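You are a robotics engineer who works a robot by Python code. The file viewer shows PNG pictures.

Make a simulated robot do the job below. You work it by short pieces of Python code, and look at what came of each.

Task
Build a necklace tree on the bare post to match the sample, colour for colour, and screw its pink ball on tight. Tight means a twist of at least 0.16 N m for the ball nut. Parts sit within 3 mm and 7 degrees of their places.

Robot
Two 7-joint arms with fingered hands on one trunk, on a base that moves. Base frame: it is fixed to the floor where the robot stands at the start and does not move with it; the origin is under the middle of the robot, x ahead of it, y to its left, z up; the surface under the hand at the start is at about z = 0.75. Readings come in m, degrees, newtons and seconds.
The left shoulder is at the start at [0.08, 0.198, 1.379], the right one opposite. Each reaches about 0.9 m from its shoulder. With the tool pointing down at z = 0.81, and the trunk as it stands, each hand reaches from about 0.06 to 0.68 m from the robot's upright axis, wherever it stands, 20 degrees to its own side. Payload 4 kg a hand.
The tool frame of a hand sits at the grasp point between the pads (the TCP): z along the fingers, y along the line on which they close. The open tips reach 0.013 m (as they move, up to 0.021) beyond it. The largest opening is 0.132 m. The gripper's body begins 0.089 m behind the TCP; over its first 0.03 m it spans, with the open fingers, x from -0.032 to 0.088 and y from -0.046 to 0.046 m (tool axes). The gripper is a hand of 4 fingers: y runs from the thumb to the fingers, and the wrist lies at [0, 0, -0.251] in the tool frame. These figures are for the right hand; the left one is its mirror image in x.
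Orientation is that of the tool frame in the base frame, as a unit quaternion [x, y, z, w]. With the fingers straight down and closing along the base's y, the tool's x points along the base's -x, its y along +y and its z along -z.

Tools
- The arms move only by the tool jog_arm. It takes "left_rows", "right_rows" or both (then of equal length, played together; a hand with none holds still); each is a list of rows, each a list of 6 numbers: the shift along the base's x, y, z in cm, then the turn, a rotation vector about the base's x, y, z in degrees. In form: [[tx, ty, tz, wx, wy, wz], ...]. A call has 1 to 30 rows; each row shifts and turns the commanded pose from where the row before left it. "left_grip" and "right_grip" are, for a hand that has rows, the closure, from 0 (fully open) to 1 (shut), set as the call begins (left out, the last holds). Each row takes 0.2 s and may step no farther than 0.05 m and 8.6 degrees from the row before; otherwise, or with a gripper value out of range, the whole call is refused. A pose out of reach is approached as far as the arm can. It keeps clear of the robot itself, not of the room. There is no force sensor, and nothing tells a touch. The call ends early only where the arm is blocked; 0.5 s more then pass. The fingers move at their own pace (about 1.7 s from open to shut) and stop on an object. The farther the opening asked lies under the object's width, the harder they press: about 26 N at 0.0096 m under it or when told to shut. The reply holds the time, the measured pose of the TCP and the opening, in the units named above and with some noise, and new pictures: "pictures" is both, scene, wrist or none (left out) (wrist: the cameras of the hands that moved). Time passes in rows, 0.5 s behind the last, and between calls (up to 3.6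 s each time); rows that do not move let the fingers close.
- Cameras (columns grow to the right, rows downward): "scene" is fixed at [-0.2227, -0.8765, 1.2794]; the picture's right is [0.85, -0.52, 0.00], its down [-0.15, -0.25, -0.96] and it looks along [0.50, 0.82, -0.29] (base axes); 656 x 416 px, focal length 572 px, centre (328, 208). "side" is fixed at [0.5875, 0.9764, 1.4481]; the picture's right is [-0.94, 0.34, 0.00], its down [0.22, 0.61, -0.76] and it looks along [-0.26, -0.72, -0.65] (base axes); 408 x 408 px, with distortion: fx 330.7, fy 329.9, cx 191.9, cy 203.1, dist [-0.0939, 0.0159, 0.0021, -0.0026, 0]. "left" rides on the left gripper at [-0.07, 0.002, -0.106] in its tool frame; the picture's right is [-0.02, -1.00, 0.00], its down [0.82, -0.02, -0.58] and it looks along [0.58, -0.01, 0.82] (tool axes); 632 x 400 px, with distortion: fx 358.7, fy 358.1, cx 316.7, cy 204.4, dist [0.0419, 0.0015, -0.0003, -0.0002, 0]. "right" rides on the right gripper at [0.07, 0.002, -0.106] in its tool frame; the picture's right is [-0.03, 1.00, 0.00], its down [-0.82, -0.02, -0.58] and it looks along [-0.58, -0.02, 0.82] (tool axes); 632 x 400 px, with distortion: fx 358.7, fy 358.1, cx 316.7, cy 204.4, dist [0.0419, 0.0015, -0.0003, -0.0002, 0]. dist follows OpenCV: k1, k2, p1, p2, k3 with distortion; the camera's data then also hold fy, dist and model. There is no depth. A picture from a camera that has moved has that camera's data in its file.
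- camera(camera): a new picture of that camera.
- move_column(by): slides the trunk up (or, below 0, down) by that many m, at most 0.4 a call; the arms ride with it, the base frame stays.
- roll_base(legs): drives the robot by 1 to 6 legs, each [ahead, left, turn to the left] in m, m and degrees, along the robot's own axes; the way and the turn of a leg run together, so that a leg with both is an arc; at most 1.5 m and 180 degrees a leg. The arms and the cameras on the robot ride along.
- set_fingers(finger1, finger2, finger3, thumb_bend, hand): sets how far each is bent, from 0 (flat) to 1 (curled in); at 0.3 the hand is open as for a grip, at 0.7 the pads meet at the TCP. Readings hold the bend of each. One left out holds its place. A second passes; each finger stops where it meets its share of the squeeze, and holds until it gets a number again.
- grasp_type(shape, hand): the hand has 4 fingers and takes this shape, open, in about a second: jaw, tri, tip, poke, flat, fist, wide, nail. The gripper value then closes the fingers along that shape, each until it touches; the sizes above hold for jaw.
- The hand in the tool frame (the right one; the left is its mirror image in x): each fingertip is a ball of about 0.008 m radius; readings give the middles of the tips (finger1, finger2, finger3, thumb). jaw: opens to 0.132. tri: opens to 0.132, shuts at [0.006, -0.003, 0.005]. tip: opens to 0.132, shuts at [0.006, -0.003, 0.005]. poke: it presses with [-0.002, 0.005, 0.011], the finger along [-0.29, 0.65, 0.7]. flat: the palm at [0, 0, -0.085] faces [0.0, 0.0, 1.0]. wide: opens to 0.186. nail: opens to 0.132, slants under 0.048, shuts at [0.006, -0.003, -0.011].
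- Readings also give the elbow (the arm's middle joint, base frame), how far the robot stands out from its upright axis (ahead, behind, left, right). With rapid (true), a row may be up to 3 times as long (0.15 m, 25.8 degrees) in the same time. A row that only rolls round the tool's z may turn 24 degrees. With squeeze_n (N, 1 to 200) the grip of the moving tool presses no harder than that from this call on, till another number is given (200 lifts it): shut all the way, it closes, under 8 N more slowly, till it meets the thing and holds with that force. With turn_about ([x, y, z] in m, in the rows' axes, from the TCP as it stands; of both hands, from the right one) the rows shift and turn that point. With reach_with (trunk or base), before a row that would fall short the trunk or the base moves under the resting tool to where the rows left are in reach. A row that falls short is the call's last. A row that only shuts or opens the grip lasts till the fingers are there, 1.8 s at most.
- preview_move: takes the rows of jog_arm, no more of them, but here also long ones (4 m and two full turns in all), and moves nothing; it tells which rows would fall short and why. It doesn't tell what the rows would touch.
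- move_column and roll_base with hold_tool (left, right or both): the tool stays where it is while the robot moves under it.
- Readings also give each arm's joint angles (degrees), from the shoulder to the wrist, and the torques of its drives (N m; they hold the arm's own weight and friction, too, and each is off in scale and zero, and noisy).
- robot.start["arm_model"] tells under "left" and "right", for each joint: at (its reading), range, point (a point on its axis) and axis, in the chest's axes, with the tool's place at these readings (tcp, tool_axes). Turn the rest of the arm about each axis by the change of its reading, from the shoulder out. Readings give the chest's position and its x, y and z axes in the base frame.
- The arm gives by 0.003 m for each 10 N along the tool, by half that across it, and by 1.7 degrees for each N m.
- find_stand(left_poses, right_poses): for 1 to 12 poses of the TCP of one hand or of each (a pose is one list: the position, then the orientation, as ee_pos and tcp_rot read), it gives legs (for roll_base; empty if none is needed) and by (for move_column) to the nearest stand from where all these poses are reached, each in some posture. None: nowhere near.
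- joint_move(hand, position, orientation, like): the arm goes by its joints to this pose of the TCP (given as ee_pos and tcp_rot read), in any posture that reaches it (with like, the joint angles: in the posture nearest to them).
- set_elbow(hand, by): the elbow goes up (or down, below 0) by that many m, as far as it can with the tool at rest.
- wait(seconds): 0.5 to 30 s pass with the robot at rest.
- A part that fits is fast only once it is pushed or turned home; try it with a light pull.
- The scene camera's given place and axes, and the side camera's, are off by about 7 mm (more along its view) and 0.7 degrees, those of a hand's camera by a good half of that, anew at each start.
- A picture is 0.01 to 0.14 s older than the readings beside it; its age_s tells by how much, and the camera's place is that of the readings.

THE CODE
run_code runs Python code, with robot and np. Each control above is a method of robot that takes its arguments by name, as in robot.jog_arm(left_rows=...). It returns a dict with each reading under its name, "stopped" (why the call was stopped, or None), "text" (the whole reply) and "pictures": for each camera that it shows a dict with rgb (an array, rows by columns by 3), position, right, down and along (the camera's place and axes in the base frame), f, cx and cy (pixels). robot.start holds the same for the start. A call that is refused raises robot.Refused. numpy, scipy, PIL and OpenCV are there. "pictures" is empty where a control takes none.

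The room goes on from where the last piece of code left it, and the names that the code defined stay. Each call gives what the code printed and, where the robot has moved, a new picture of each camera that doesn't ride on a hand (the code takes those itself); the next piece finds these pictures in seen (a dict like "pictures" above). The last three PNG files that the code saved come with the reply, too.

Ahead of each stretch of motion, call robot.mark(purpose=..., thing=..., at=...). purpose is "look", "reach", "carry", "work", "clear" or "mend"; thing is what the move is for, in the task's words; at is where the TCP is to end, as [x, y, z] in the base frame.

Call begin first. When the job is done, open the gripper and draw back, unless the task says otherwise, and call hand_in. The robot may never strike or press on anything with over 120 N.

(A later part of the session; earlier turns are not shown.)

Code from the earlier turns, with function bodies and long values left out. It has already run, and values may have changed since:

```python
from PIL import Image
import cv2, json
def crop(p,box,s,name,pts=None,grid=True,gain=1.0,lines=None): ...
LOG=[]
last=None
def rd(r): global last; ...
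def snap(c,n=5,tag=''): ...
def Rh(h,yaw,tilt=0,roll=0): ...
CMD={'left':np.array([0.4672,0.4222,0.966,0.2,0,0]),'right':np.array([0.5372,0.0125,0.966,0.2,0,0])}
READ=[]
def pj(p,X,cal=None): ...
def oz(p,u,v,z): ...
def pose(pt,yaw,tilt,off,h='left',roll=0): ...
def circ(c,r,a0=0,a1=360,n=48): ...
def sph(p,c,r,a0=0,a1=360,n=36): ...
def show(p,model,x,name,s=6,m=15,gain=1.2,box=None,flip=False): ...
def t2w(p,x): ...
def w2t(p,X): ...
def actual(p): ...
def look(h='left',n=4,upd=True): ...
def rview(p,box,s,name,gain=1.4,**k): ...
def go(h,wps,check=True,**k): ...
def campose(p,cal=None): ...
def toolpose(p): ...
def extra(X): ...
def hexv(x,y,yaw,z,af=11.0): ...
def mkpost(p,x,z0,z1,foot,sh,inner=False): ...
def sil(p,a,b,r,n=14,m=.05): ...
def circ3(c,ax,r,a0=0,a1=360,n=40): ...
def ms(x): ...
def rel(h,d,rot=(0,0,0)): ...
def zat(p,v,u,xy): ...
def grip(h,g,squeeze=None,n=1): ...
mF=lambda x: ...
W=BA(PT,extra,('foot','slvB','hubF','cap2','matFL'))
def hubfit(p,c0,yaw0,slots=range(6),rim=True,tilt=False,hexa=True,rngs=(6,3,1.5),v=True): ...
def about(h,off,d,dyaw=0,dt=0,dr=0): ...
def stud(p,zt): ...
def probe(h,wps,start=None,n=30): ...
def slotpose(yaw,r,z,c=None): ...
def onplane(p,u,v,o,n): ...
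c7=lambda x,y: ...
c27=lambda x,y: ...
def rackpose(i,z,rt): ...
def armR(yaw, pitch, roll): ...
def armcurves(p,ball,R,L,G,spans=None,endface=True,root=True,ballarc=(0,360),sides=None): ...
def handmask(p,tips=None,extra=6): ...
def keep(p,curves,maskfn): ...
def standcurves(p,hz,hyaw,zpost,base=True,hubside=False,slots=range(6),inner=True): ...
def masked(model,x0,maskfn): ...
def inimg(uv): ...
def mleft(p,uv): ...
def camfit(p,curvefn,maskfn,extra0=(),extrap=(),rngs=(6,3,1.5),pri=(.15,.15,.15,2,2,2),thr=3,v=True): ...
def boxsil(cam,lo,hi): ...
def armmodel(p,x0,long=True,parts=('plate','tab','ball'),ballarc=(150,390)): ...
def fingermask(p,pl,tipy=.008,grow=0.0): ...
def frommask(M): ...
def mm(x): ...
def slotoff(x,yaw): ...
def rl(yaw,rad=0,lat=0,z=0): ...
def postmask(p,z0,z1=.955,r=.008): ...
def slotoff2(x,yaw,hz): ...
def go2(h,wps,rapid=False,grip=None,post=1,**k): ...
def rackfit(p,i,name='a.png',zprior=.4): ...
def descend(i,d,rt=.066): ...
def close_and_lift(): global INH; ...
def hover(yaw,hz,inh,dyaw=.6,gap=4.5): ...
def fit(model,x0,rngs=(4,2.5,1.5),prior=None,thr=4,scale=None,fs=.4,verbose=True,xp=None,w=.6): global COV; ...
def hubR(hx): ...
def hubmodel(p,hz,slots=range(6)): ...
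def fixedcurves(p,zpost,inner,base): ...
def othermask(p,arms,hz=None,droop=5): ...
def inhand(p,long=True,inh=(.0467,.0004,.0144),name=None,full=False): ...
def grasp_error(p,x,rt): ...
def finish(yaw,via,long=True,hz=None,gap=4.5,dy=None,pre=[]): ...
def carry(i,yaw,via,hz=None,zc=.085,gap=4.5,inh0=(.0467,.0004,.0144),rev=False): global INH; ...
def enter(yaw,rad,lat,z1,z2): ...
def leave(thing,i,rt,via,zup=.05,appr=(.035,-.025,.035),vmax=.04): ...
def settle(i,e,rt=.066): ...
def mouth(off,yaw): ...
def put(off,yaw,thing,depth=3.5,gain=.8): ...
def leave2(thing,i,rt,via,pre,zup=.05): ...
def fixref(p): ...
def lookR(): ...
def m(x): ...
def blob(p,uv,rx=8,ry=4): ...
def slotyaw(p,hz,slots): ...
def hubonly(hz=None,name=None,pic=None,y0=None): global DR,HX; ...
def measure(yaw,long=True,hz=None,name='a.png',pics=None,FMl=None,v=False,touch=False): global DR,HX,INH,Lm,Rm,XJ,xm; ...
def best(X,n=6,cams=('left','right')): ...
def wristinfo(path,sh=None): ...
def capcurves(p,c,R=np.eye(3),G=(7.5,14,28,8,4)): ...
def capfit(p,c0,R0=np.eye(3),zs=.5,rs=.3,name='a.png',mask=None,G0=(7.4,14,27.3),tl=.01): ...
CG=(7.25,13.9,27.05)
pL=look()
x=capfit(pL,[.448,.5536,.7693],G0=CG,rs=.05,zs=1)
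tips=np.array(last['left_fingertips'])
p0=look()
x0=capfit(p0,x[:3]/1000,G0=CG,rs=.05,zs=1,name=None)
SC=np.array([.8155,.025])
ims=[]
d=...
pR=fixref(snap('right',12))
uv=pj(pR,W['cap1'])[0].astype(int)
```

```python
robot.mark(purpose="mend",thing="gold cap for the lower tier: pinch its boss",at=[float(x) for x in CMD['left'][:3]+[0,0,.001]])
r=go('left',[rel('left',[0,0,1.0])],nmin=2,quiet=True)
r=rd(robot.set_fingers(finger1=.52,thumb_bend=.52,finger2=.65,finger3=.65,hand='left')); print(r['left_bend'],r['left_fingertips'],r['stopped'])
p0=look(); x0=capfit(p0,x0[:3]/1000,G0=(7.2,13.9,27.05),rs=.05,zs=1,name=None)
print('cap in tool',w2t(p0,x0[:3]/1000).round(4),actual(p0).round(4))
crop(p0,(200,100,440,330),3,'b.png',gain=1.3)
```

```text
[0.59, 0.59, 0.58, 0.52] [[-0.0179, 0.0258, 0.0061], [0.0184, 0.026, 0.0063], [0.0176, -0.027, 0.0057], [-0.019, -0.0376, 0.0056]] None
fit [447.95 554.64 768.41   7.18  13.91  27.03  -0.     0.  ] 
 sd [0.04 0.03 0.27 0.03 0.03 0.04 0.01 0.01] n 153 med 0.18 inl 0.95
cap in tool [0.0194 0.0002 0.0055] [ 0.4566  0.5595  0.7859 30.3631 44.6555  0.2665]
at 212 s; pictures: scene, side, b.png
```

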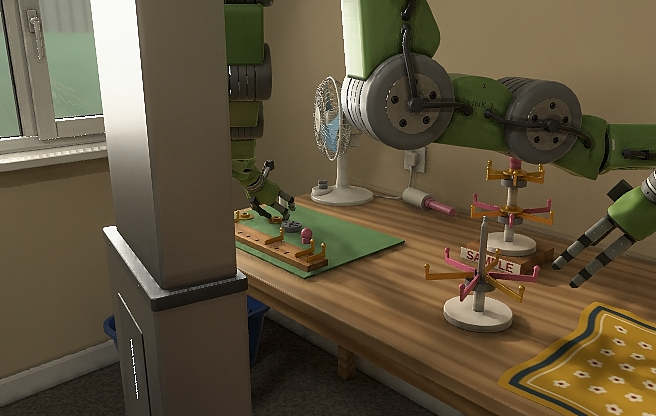

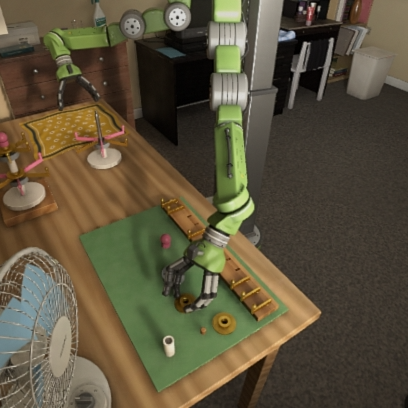

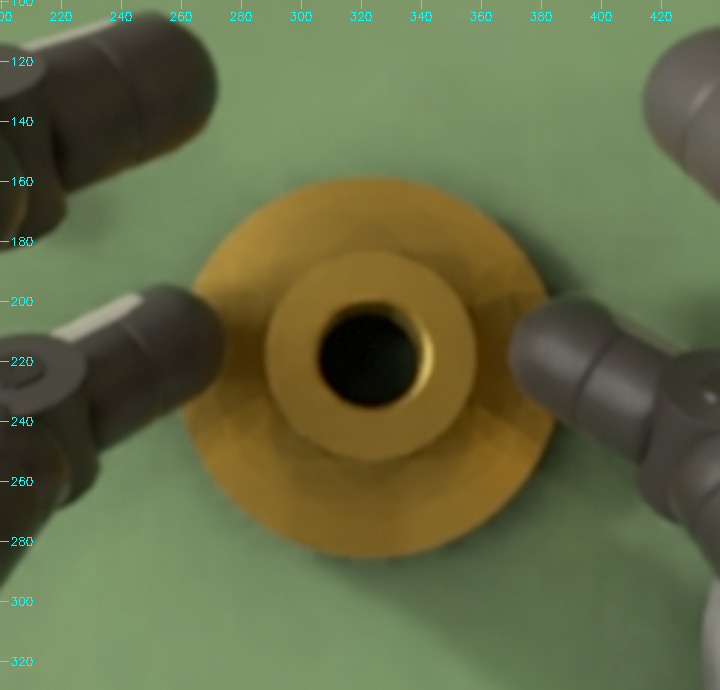

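```python
r=go('left',[rel('left',[0,0,1.2])],nmin=2,quiet=True)
p0=look(); x0=capfit(p0,x0[:3]/1000,G0=(7.2,13.9,27.05),rs=.05,zs=1,name=None)
print('cap in tool',w2t(p0,x0[:3]/1000).round(4),actual(p0).round(4))
r=rd(robot.set_fingers(finger2=.65,finger3=.65,hand='left')); print(r['left_bend'],r['left_fingertips'],r['stopped'])
p0=look(); x0=capfit(p0,x0[:3]/1000,G0=(7.2,13.9,27.05),rs=.05,zs=1,name=None)
print('cap in tool',w2t(p0,x0[:3]/1000).round(4),actual(p0).round(4))
crop(p0,(200,100,440,330),3,'b.png',gain=1.3)
```

```text
fit [447.96 554.64 768.29   7.18  13.92  27.04  -0.     0.  ] 
 sd [0.04 0.03 0.27 0.03 0.03 0.04 0.01 0.01] n 153 med 0.16 inl 0.95
cap in tool [0.0194 0.0002 0.0056] [ 0.4566  0.5595  0.7859 30.3631 44.6526  0.2666]
[0.52, 0.59, 0.58, 0.52] [[-0.0181, 0.037, 0.0049], [0.0177, 0.0258, 0.0071], [0.0186, -0.0271, 0.0073], [-0.019, -0.0376, 0.0056]] None
fit [449.02 553.75 769.68   7.2   13.93  27.05  -0.     0.  ] 
 sd [0.04 0.03 0.28 0.03 0.03 0.04 0.01 0.01] n 154 med 0.19 inl 0.93
cap in tool [0.0198 0.0002 0.0064] [ 0.4574  0.5585  0.7881 30.331  44.5991  0.236 ]
at 213 s; pictures: scene, side, b.png
```

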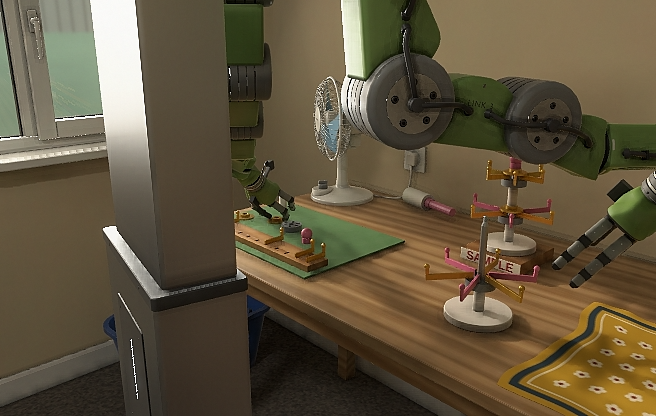

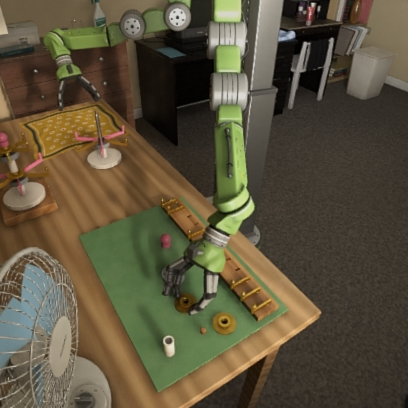

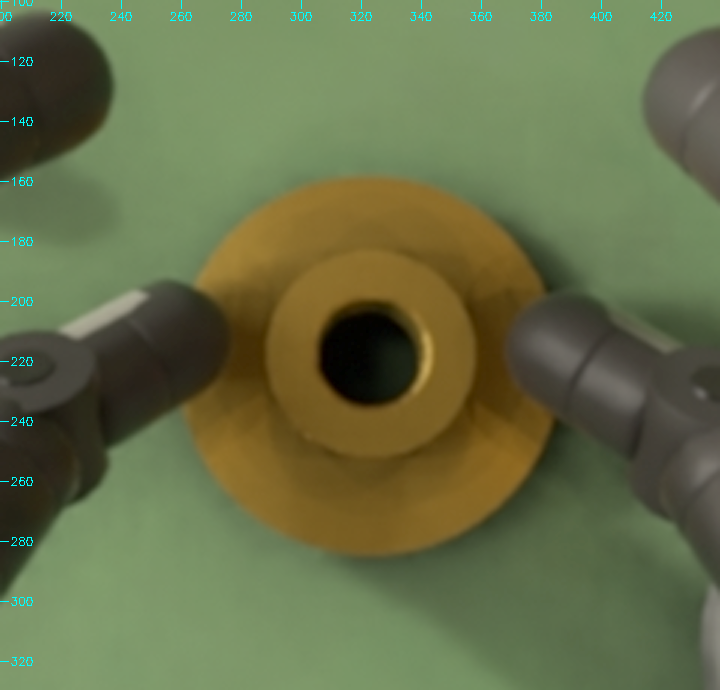

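```python
r=rd(robot.set_fingers(finger2=.56,finger3=.56,hand='left')); print(r['left_bend'],r['left_fingertips'],r['stopped'])
p0=look(); x0=capfit(p0,x0[:3]/1000,G0=(7.2,13.9,27.05),rs=.05,zs=1,name=None)
q=w2t(p0,x0[:3]/1000); print('cap in tool',q.round(4),'tips above boss top',((q[0]-.018+q[2]-.0057)*707).round(1))
crop(p0,(200,100,440,330),3,'b.png',gain=1.3)
```

```text
[0.52, 0.56, 0.56, 0.52] [[-0.0181, 0.037, 0.0049], [0.0189, 0.0311, 0.0062], [0.0178, -0.0314, 0.0052], [-0.019, -0.0376, 0.0056]] None
fit [447.88 554.73 769.99   7.19  13.92  27.04  -0.     0.  ] 
 sd [0.04 0.03 0.27 0.03 0.03 0.04 0.01 0.01] n 157 med 0.18 inl 0.94
cap in tool [0.0189 0.0001 0.006 ] tips above boss top 0.9
at 215 s; pictures: scene, side, b.png
```

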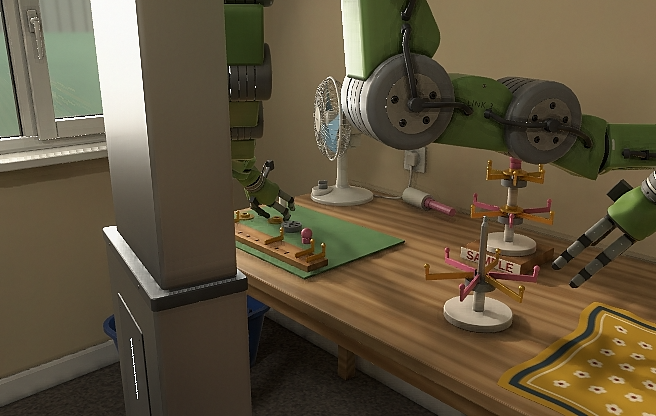

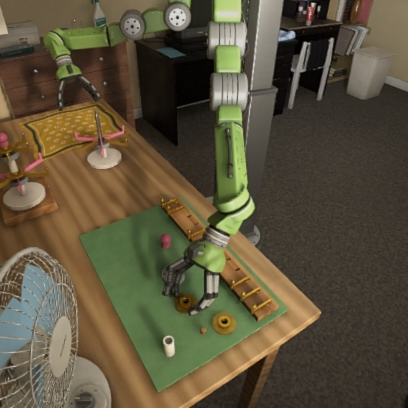

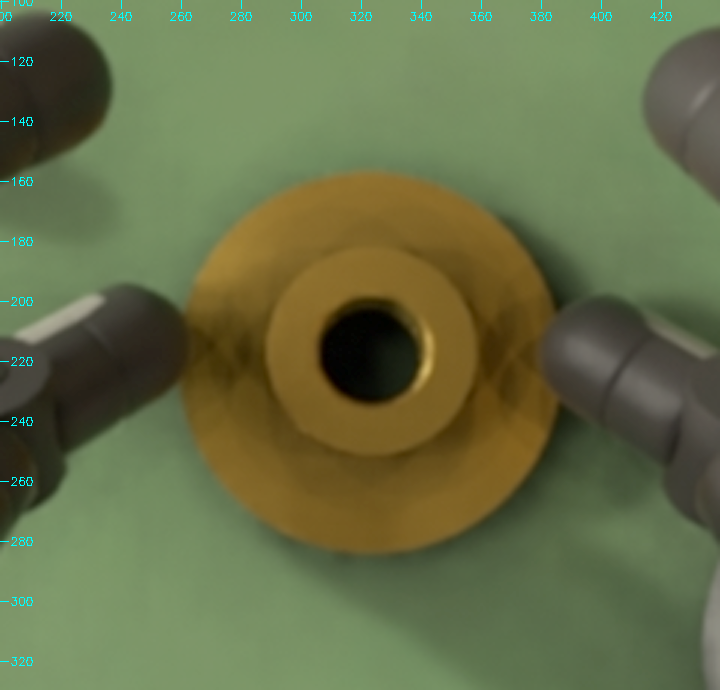

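```python
r=go('left',[rel('left',[0,0,1.5])],nmin=2,post=1,quiet=True)
def capin(x0,name=None,mask=None):
    p=look(); x=capfit(p,x0[:3]/1000,G0=(7.2,13.9,27.05),rs=.05,zs=1.5,name=name,mask=mask)
    q=w2t(p,x[:3]/1000); print('cap in tool',q.round(4),'tips above boss top',((q[0]-.018+q[2]-.0057)*707).round(1)); return p,x,q
p0,x0,q=capin(x0)
if (q[0]-.018+q[2]-.0057)*707>1.7:
    r=rd(robot.set_fingers(finger2=.655,finger3=.655,hand='left')); print(r['left_bend'],r['left_fingertips'],r['stopped'])
    p0,x0,q=capin(x0)
crop(p0,(200,100,440,330),3,'b.png',gain=1.3)
```

```text
fit [448.69 553.33 769.71   7.19  13.92  27.04  -0.     0.  ] 
 sd [0.04 0.03 0.28 0.03 0.03 0.04 0.01 0.01] n 157 med 0.13 inl 0.94
cap in tool [0.0193 0.0008 0.007 ] tips above boss top 1.8
[0.52, 0.59, 0.59, 0.52] [[-0.0181, 0.037, 0.0049], [0.0183, 0.0261, 0.0071], [0.0182, -0.0261, 0.0079], [-0.019, -0.0376, 0.0056]] None
fit [446.99 552.4  769.72   7.2   13.91  27.04  -0.     0.  ] 
 sd [0.04 0.03 0.28 0.03 0.03 0.04 0.01 0.01] n 150 med 0.21 inl 0.89
cap in tool [0.021  0.0005 0.0059] tips above boss top 2.2
at 216 s; pictures: scene, side, b.png
```

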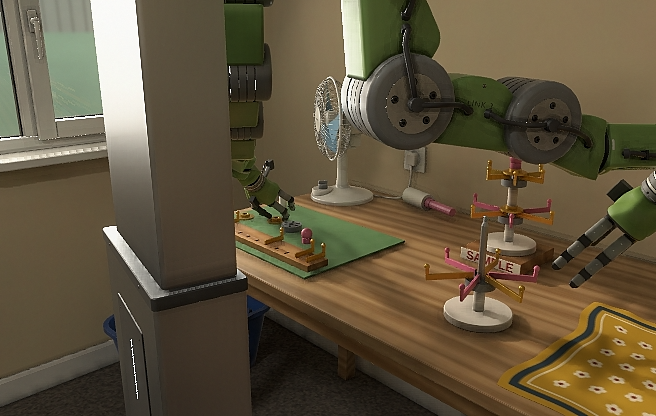

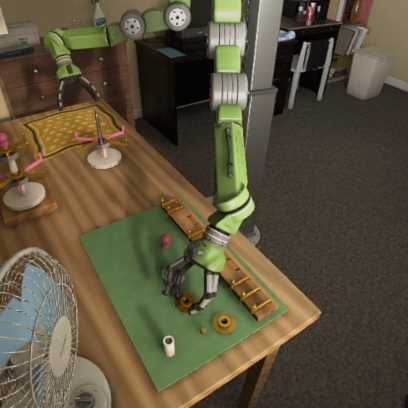

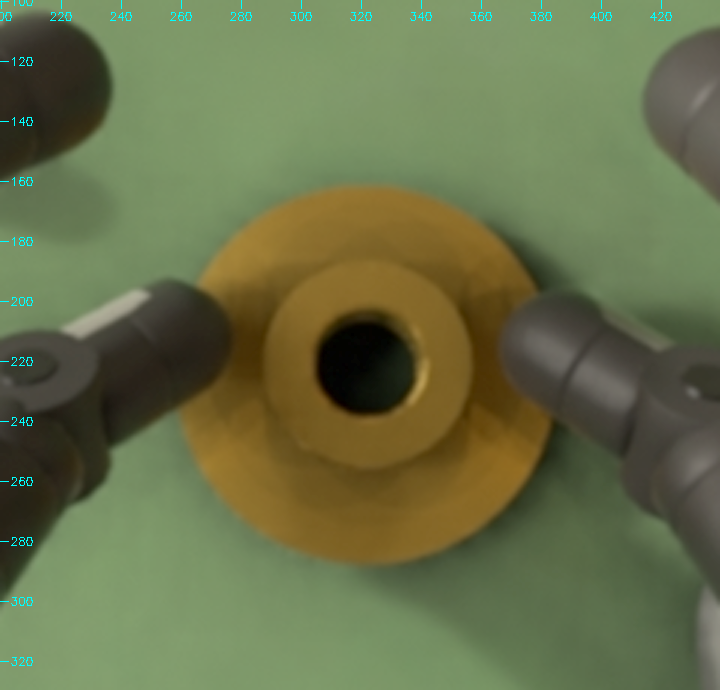

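```python
r=rd(robot.set_fingers(finger2=.61,finger3=.61,hand='left')); print(r['left_bend'],r['left_fingertips'],r['stopped'])
p0,x0,q=capin(x0)
crop(p0,(200,100,440,330),3,'b.png',gain=1.3)
# profile of the sample's caps
def prof(p,c0,name):
    t=campose(p)[1]; az=np.degrees(np.arctan2(t[1]-c0[1],t[0]-c0[0]))
    def m(x):
        c=x[:3]/1000; f=lambda dz,r,a,b:(p,circ(c+[0,0,dz/1000],r/1000,az+a,az+b,14))
        return [f(0,x[3],-95,-30),f(0,x[3],30,95),f(0,x[3],-30,30),f(0,x[3],95,135),f(0,x[3],225,265),f(-x[4],x[3],-60,60),f(x[5],14,-70,70),f(x[6],14,-70,70)]
    x=fit(m,np.r_[np.array(c0)*1000,27,3,1,9],rngs=(3,2,1.2),prior=[5,5,5,.5,1,2,2],thr=1.5); show(p,m,x,name,s=14,m=6); return x
c=oz(LOG[12],285,39.5,.8725); print(c); prof(LOG[12],c,'a.png')
```

```text
[0.52, 0.59, 0.59, 0.52] [[-0.0181, 0.037, 0.0049], [0.0179, 0.0262, 0.0057], [0.018, -0.0255, 0.0069], [-0.019, -0.0376, 0.0056]] None
fit [445.04 551.12 770.13   7.17  13.9   27.06  -0.     0.  ] 
 sd [0.04 0.03 0.28 0.03 0.03 0.04 0.01 0.01] n 147 med 0.15 inl 0.93
cap in tool [0.0221 0.0005 0.0036] tips above boss top 1.4
[0.818  0.0239 0.8725]
fit [814.01  25.57 876.7   27.76   0.76   0.43   9.77] 
 sd [2.4  1.58 2.67 0.3  0.29 0.37 0.61] n 88 med 0.47 inl 0.75
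at 218 s; pictures: scene, side, b.png, a.png
```

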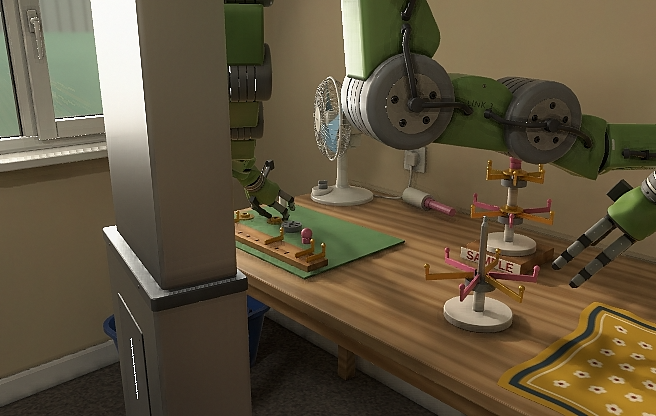

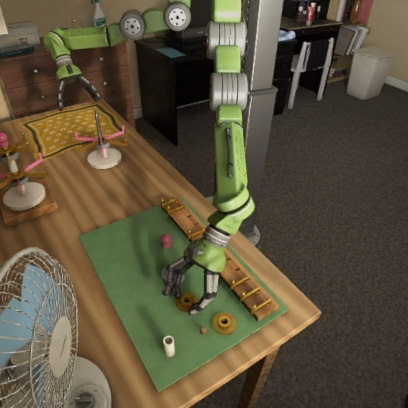

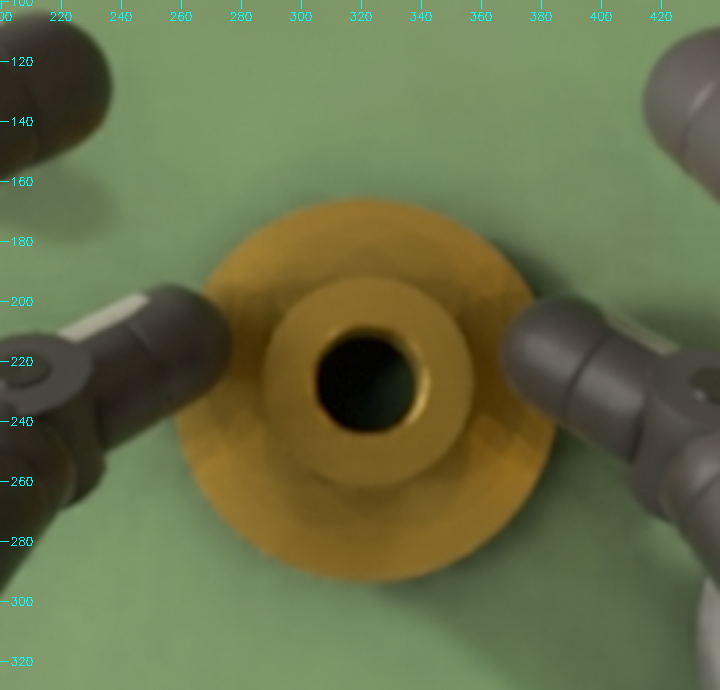

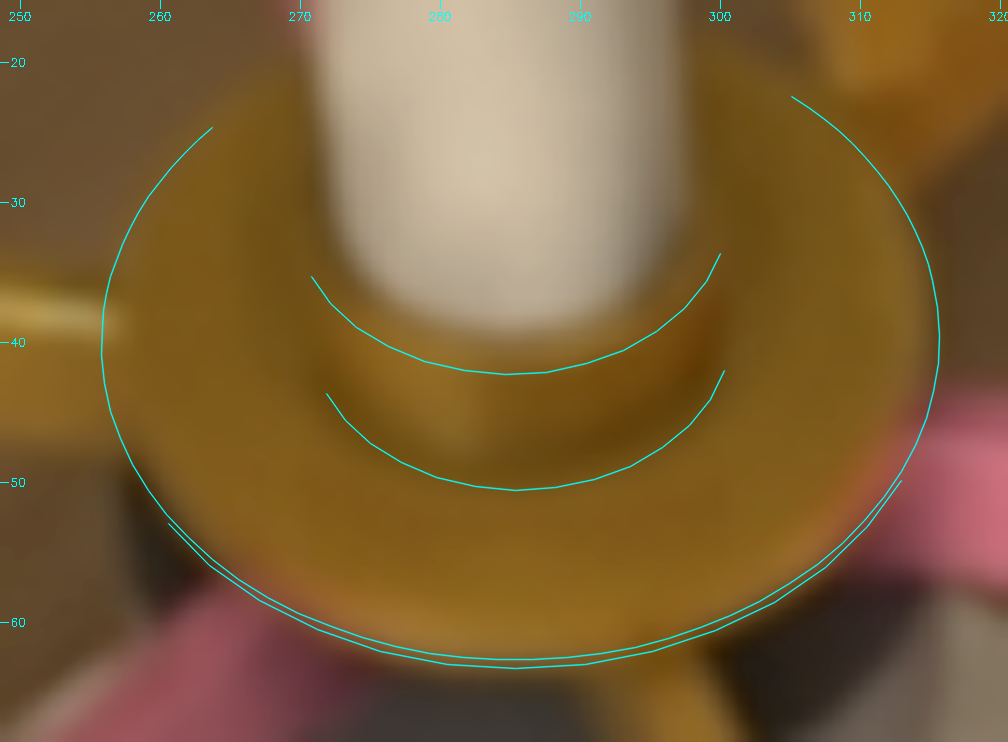

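```python
p=LOG[2]; print(p['cam'],campose(p)[1],p['down'])
uv=pj(p,[*SC,.965])[0].astype(int); uv2=pj(p,[*SC,.875])[0].astype(int)
def big(p,box,s,lo=None,hi=None):
    x0,y0,x1,y1=box; im=p['rgb'][y0:y1,x0:x1].astype(np.float32)
    im=cv2.resize(im,None,fx=s,fy=s,interpolation=cv2.INTER_LANCZOS4)
    lo=np.percentile(im,1) if lo is None else lo; hi=np.percentile(im,99.5) if hi is None else hi
    return np.clip((im-lo)/(hi-lo)*255,0,255).astype(np.uint8)
a=big(p,(uv[0]-34,uv[1]-22,uv[0]+34,uv[1]+18),16); b=big(p,(uv2[0]-34,uv2[1]-22,uv2[0]+34,uv2[1]+18),16)
if p['down'][2]>0: a=a[::-1,::-1]; b=b[::-1,::-1]
Image.fromarray(np.vstack([a,b])).save('a.png')
print([(i,p['cam'],p['tag']) for i,p in enumerate(LOG[:14])])
```

```text
right [ 0.4568 -0.1856  1.1022] [0.6034 0.2156 0.7677]
[(0, 'left', ''), (1, 'right', ''), (2, 'right', ''), (3, 'right', ''), (4, 'left', ''), (5, 'right', ''), (6, 'left', ''), (7, 'left', ''), (8, 'left', ''), (9, 'left', ''), (10, 'left', ''), (11, 'left', ''), (12, 'left', ''), (13, 'right', '')]
at 218 s; pictures: a.png
```

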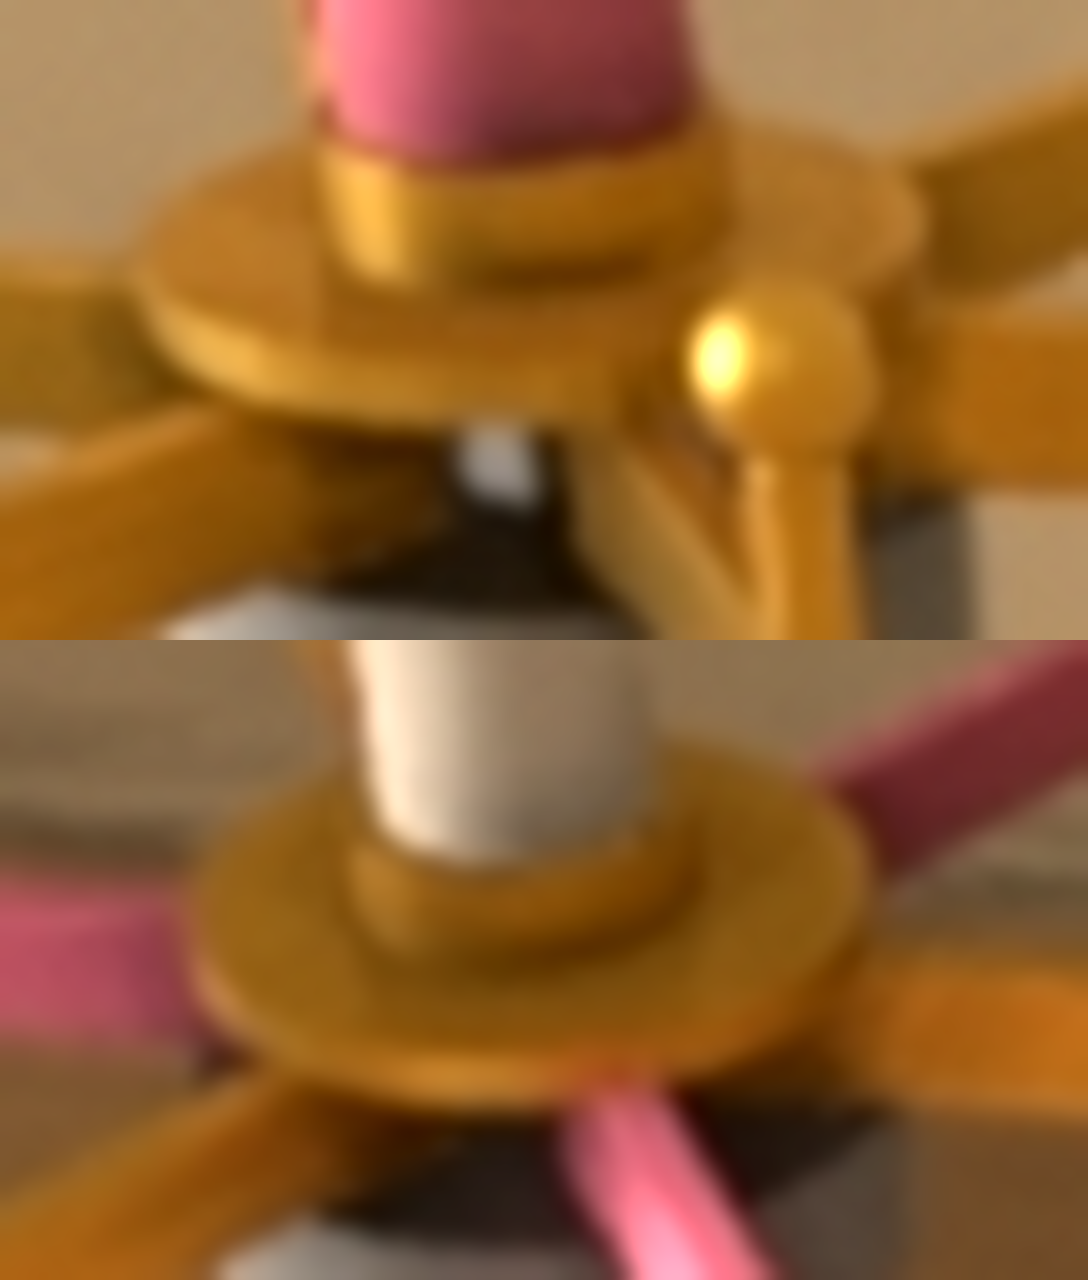

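```python
print([ (np.round(c[:3],3).tolist(),r['left_fingertips'][1:3]) for h,c,r in READ if h=='left' and c[4]>50][2:30:3])
r=go('left',[rel('left',rl(30,0,0,2.5)),rel('left',rl(30,-4.0,0,3.0))],vmax=.002,post=1,blend=0)
print(r['left_bend'],r['left_fingertips'])
p0,x0,q=capin(x0); print('forward',((q[2]-.0055-q[0]+.018)*707).round(1))
crop(p0,(200,100,440,330),3,'b.png',gain=1.3)
```

```text
[([0.444, 0.642, 0.812], [[0.0182, 0.0351, 0.0051], [0.0179, -0.0353, 0.0041]]), ([0.537, -0.166, 1.031], [[0.0184, 0.0164, 0.0083], [0.018, -0.0154, 0.0075]]), ([0.537, -0.166, 0.822], [[0.0181, 0.0153, 0.0078], [0.018, -0.0154, 0.0075]]), ([0.519, 0.596, 0.855], [[0.0176, 0.0266, 0.0042], [0.018, -0.042, 0.0061]]), ([0.542, -0.161, 0.969], [[0.0176, 0.0266, 0.0042], [0.018, -0.042, 0.0061]]), ([0.544, -0.16, 0.845], [[0.0176, 0.026, 0.005], [0.0176, -0.0429, 0.0064]])]
left t 218.9 pos [0.4521, 0.5556, 0.7924] cmd [ 0.4523  0.5566  0.7933 30.     45.      0.    ] w 0.0608 q [70.3, 13.1, 31.5, 23.5, 57.1, -47.0, 34.2] stop None
[0.52, 0.61, 0.61, 0.52] [[-0.0181, 0.037, 0.0049], [0.0178, 0.023, 0.0047], [0.0176, -0.022, 0.0049], [-0.019, -0.0376, 0.0056]]
fit [445.01 551.31 767.55   7.2   13.89  27.04   0.    -0.  ] 
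 sd [0.12 0.08 0.55 0.05 0.05 0.05 0.01 0.01] n 32 med 0.48 inl 0.53
cap in tool [0.0228 0.0007 0.0112] tips above boss top 7.3
forward 0.7
at 219 s; pictures: scene, side, b.png
```

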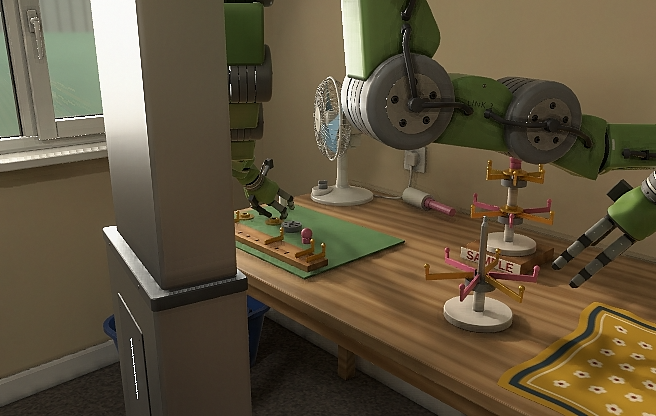

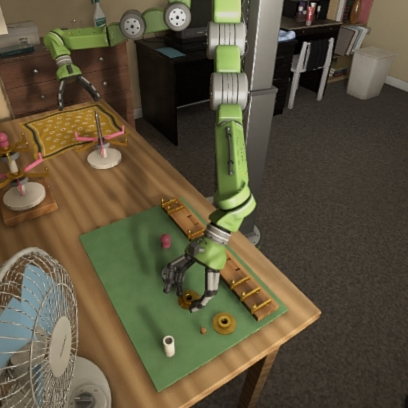

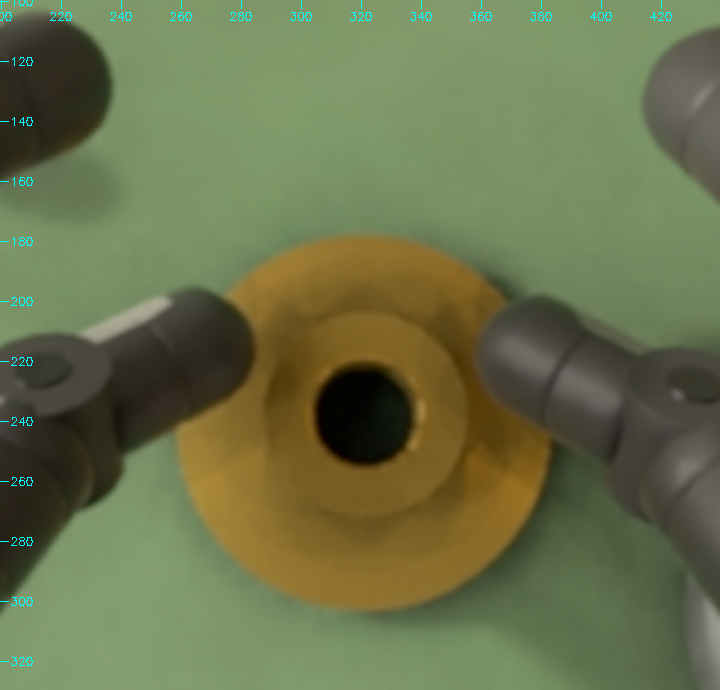

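```python
p0=look(n=8); c_=oz(p0,321.7,237.5,.7693); x0=np.r_[c_*1000,7.2,13.9,27.05,0,0]
x0=capfit(p0,c_,G0=(7.2,13.9,27.05),rs=.05,zs=1.5,name='a.png',tl=3)
q=w2t(p0,x0[:3]/1000); print(q.round(4),'h',((q[0]-.018+q[2]-.005)*707).round(1),'forward',((q[2]-.005-q[0]+.018)*707).round(1))
for h_,c,r in READ[-7:]: print(np.round(c[:3],4),r['left_ee_pos'],r['left_joint torques'],r['left_fingertips'][1:3])
print(robot.start['text'][:3000])
```

```text
fit [437.3  546.71 769.02   7.14  13.88  27.08  -0.27   0.84] 
 sd [0.05 0.04 0.29 0.03 0.03 0.04 0.26 0.23] n 141 med 0.17 inl 0.92
[0.0281 0.0006 0.0039] h 6.4 forward -8.0
[0.4561 0.5578 0.8286] [0.4578, 0.5574, 0.8258] [0.03, 12.99, 10.36, 5.91, 0.53, 0.42, -0.07] [[0.0174, 0.0292, 0.0045], [0.018, -0.0304, 0.0054]]
[0.4551 0.5594 0.7881] [0.4563, 0.5583, 0.7861] [-0.06, 14.44, 9.27, 4.8, 0.38, 0.35, 0.04] [[0.0174, 0.0292, 0.0045], [0.018, -0.0304, 0.0054]]
[0.4558 0.5586 0.7866] [0.4565, 0.5581, 0.785] [0.01, 13.76, 9.93, 5.11, 0.48, 0.29, -0.02] [[0.0174, 0.0292, 0.0045], [0.018, -0.0304, 0.0054]]
[0.4558 0.5586 0.7876] [0.4569, 0.5589, 0.7873] [-0.36, 13.22, 9.19, 5.16, 0.44, 0.13, 0.05] [[0.0184, 0.026, 0.0063], [0.018, -0.027, 0.0047]]
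[0.4558 0.5586 0.7888] [0.4569, 0.5589, 0.7874] [-0.37, 13.54, 9.11, 4.7, 0.48, 0.18, 0.02] [[0.0184, 0.026, 0.0063], [0.0176, -0.027, 0.0057]]
[0.4558 0.5586 0.7903] [0.4551, 0.558, 0.7878] [0.03, 14.02, 9.92, 5.47, 0.53, 0.26, -0.03] [[0.0182, 0.0307, 0.005], [0.0178, -0.0314, 0.0052]]
[0.4523 0.5566 0.7933] [0.4521, 0.5556, 0.7924] [0.13, 14.39, 9.86, 5.04, 0.53, 0.36, -0.01] [[0.0178, 0.023, 0.0047], [0.0176, -0.022, 0.0049]]
time_s: 0.0
left_ee_pos: [0.3213, 0.4208, 0.9658]
left_tcp_rot: [0.0, 1.0, 0.001, 0.0]
left_gripper_width: 0.1319
left_shape: jaw
left_bend: [0.3, 0.3, 0.3, 0.3]
left_fingertips: [[-0.0173, 0.074, 0.0051], [0.0176, 0.0738, 0.0046], [0.0177, -0.0737, 0.005], [-0.0186, -0.0736, 0.0048]]
left_joint angles: [42.9, -37.9, 76.3, 73.5, 58.6, -146.1, 105.7]
left_joint torques: [0.29, 5.1, 9.38, 5.62, 0.01, -0.03, 0.03]
left_elbow: [0.1015, 0.218, 1.1357]
right_ee_pos: [0.388, 0.0111, 0.9658]
right_tcp_rot: [0.0, 1.0, 0.0, 0.0]
right_gripper_width: 0.1318
right_shape: jaw
right_bend: [0.3, 0.3, 0.3, 0.3]
right_fingertips: [[0.0182, 0.0747, 0.0051], [-0.0179, 0.0735, 0.0046], [-0.0181, -0.0748, 0.0052], [0.018, -0.0739, 0.0049]]
right_joint angles: [-34.0, -15.9, 53.2, 80.7, 105.8, 163.9, 49.8]
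right_joint torques: [-0.49, 8.43, 10.7, 5.81, -0.01, -0.07, -0.06]
right_elbow: [0.1519, -0.1498, 1.1086]
trunk travel left (down, up): [-0.788, 0.052]
robot x, y, heading: [-0.0047, -0.0005, 0.0]
stands out: [0.449, 0.275, 0.504, 0.303]
chest position: [0.0017, 0.0023, 1.379]
chest axes: [[1.0, 0.0, -0.0012], [0.0, 1.0, -0.0008], [0.0012, 0.0008, 1.0]]
at 219 s; pictures: a.png
```

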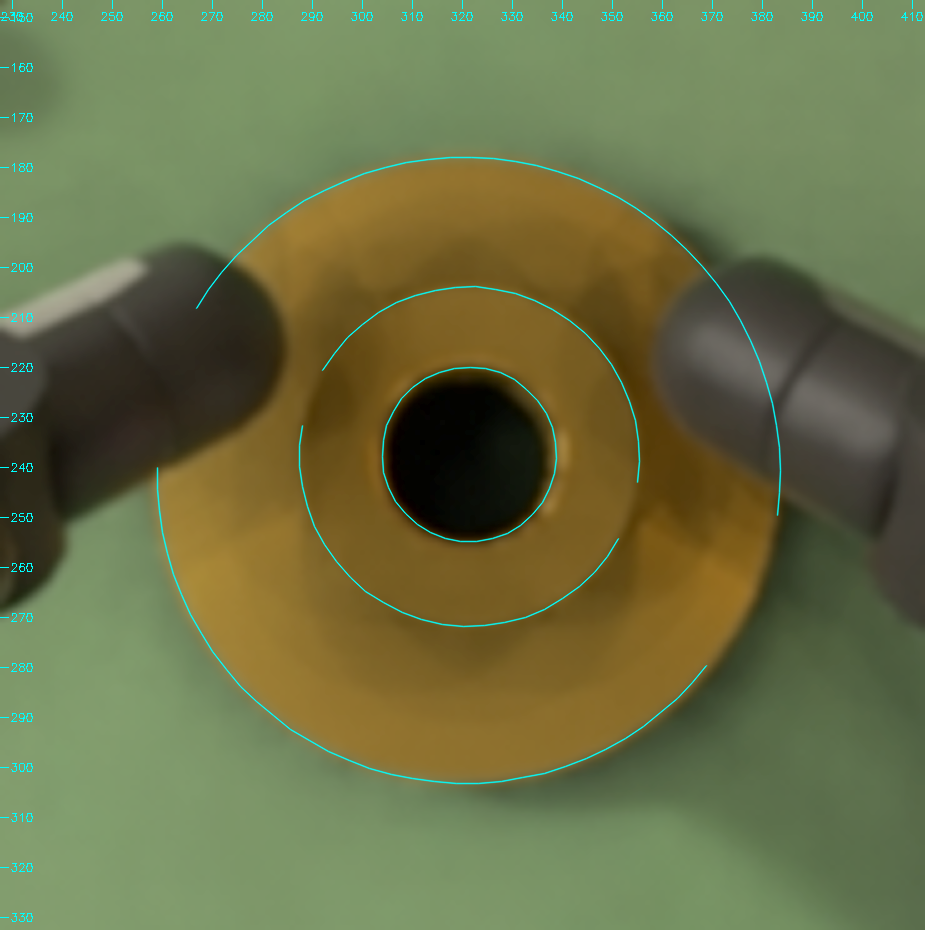

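```python
robot.mark(purpose="mend",thing="gold cap for the lower tier: pinch its rim",at=[float(x) for x in rel('left',rl(30,-8,0,-10.6))[:3]])
r=rd(robot.set_fingers(finger2=.515,finger3=.515,hand='left')); print(r['left_bend'],r['left_fingertips'])
def caprel(p,x):
    q=w2t(p,x[:3]/1000); v=(q-[.018,0,.005])*1000; R=toolpose(p)[1]; w=R@v; y=CMD['left'][3]
    o=np.array([w@rl(y,1),w@rl(y,0,1),-w[2]]); print('cap ahead,left; tips above boss top',o.round(1)); return o
o=caprel(p0,x0)
r=go('left',[rel('left',rl(30,o[0]+.8,o[1]-.8,-2)),rel('left',rl(30,o[0]+.8,o[1]-.8,-o[2]-4.0))],vmax=.004,post=1,blend=.002)
p0=look(n=6); x0=capfit(p0,oz(p0,322,214,.7693),G0=(7.2,13.9,27.05),rs=.05,zs=1.5,name=None); o=caprel(p0,x0)
crop(p0,(200,100,440,330),3,'b.png',gain=1.3); print(r['left_joint torques'],r['left_fingertips'])
```

```text
[0.52, 0.51, 0.51, 0.52] [[-0.0181, 0.037, 0.0049], [0.0183, 0.0394, 0.0058], [0.0186, -0.0384, 0.0046], [-0.019, -0.0376, 0.0056]]
cap ahead,left; tips above boss top [-8.   0.6  6.3]
left t 221.8 pos [0.4471, 0.5534, 0.7836] cmd [ 0.4462  0.5529  0.7829 30.     45.      0.    ] w 0.0608 q [71.0, 13.8, 29.7, 23.4, 58.5, -46.7, 32.1] stop None
fit [436.98 546.25 769.15   7.18  13.91  27.05  -0.     0.  ] 
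 sd [0.04 0.03 0.27 0.03 0.03 0.04 0.01 0.01] n 160 med 0.19 inl 0.93
cap ahead,left; tips above boss top [-1.6 -0.2 -1. ]
[0.12, 10.75, 6.1, 2.84, -0.19, -0.2, -0.23] [[-0.0181, 0.037, 0.0049], [0.0178, 0.0401, 0.0045], [0.0179, -0.0387, 0.006], [-0.019, -0.0376, 0.0056]]
at 222 s; pictures: scene, side, b.png
```

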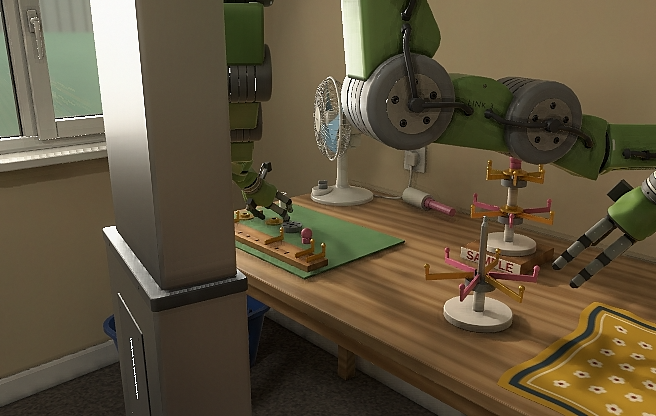

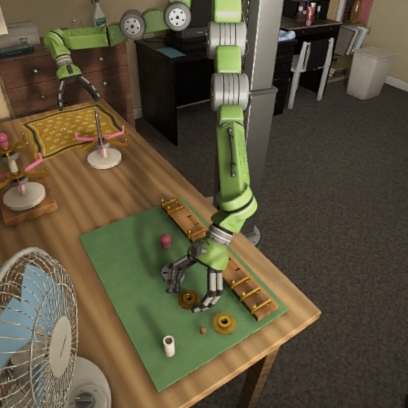

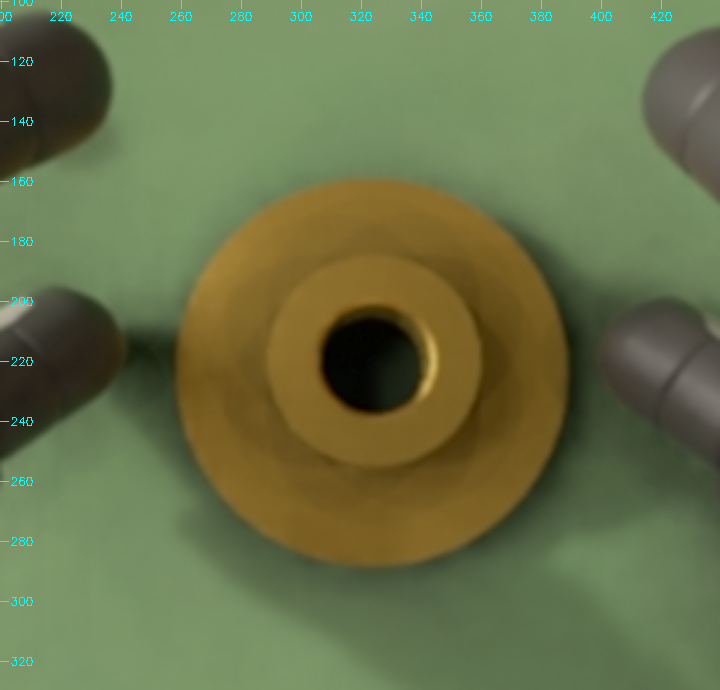

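```python
PIN=np.array([.018,0,.005])
capxy=np.array([.437,.5463])
ee=CMD['left'][:3]+Rh('left',*CMD['left'][3:])@PIN; print(ee)
w1=pose([ee[0],ee[1],ee[2]+.014],30,45,PIN); w2=pose([ee[0]-.0008,ee[1]-.0006,ee[2]+.014],72,45,PIN)
r=go('left',[w1,w2],vmax=.008,post=1,blend=.003)
p0=look(n=6); x0=capfit(p0,[*capxy,.7693],G0=(7.2,13.9,27.05),rs=.05,zs=1.5,name=None); o=caprel(p0,x0)
print(r['left_joint torques'])
crop(p0,(0,0,632,400),2,'b.png',gain=1.3,lines=[pj(p0,circ(W['hubN'],.029))])
```

```text
[0.4382 0.5483 0.7667]
left t 224.1 pos [0.442, 0.5564, 0.796] cmd [ 0.4403  0.5564  0.7969 72.     45.      0.    ] w 0.0608 q [55.2, 0.2, 47.1, 21.3, -18.0, -31.6, 133.7] stop None
fit [438.57 545.97 768.46   7.21  13.89  27.05  -0.     0.  ] 
 sd [0.04 0.04 0.3  0.04 0.04 0.05 0.01 0.01] n 143 med 0.16 inl 0.94
cap ahead,left; tips above boss top [-0.3  0.9 10.1]
[0.09, 12.63, 9.84, 5.49, -0.24, 0.34, 0.03]
at 224 s; pictures: scene, side, b.png
```

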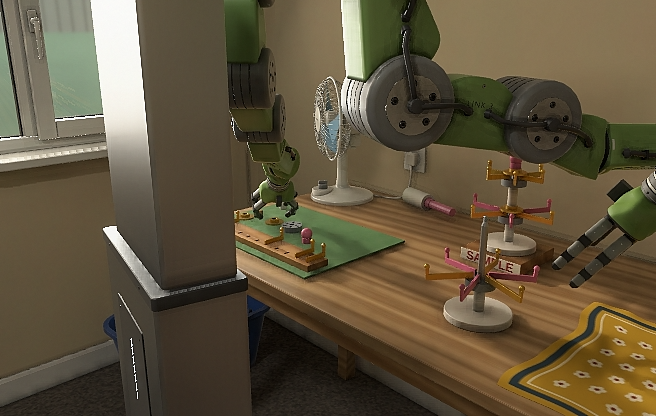

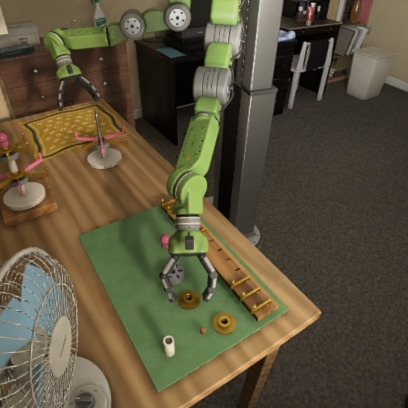

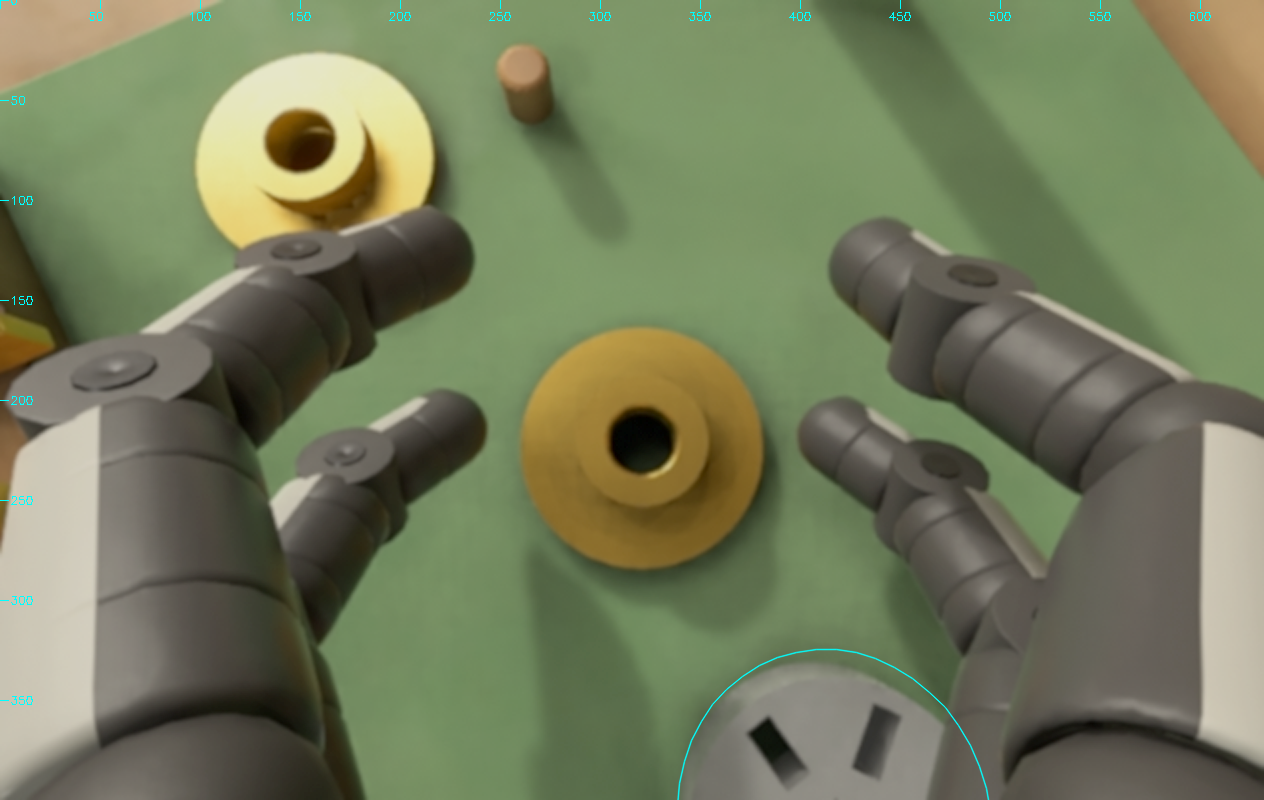

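```python
r=go('left',[rel('left',rl(72,-.3,0,-o[2]-4.2))],vmax=.005,post=1)
p0=look(n=6); x0=capfit(p0,[*capxy,.7693],G0=(7.2,13.9,27.05),rs=.05,zs=1.5,name=None); o=caprel(p0,x0)
print(r['left_joint torques'],r['left_fingertips'])
crop(p0,(200,100,440,330),3,'b.png',gain=1.3)
```

```text
left t 225.6 pos [0.4427, 0.5546, 0.7853] cmd [ 0.4402  0.5561  0.7826 72.     45.      0.    ] w 0.0608 q [55.2, 2.6, 43.4, 20.9, -20.0, -29.5, 134.9] stop None
fit [437.15 544.99 769.93   7.23  13.9   27.04  -0.     0.  ] 
 sd [0.04 0.04 0.27 0.03 0.04 0.04 0.01 0.01] n 145 med 0.17 inl 0.92
cap ahead,left; tips above boss top [-0.3  2.2 -0.6]
[0.73, 9.1, 7.64, 3.23, -0.05, -0.14, -0.18] [[-0.0181, 0.037, 0.0049], [0.018, 0.0387, 0.0051], [0.0179, -0.0378, 0.0062], [-0.019, -0.0376, 0.0056]]
at 226 s; pictures: scene, side, b.png
```

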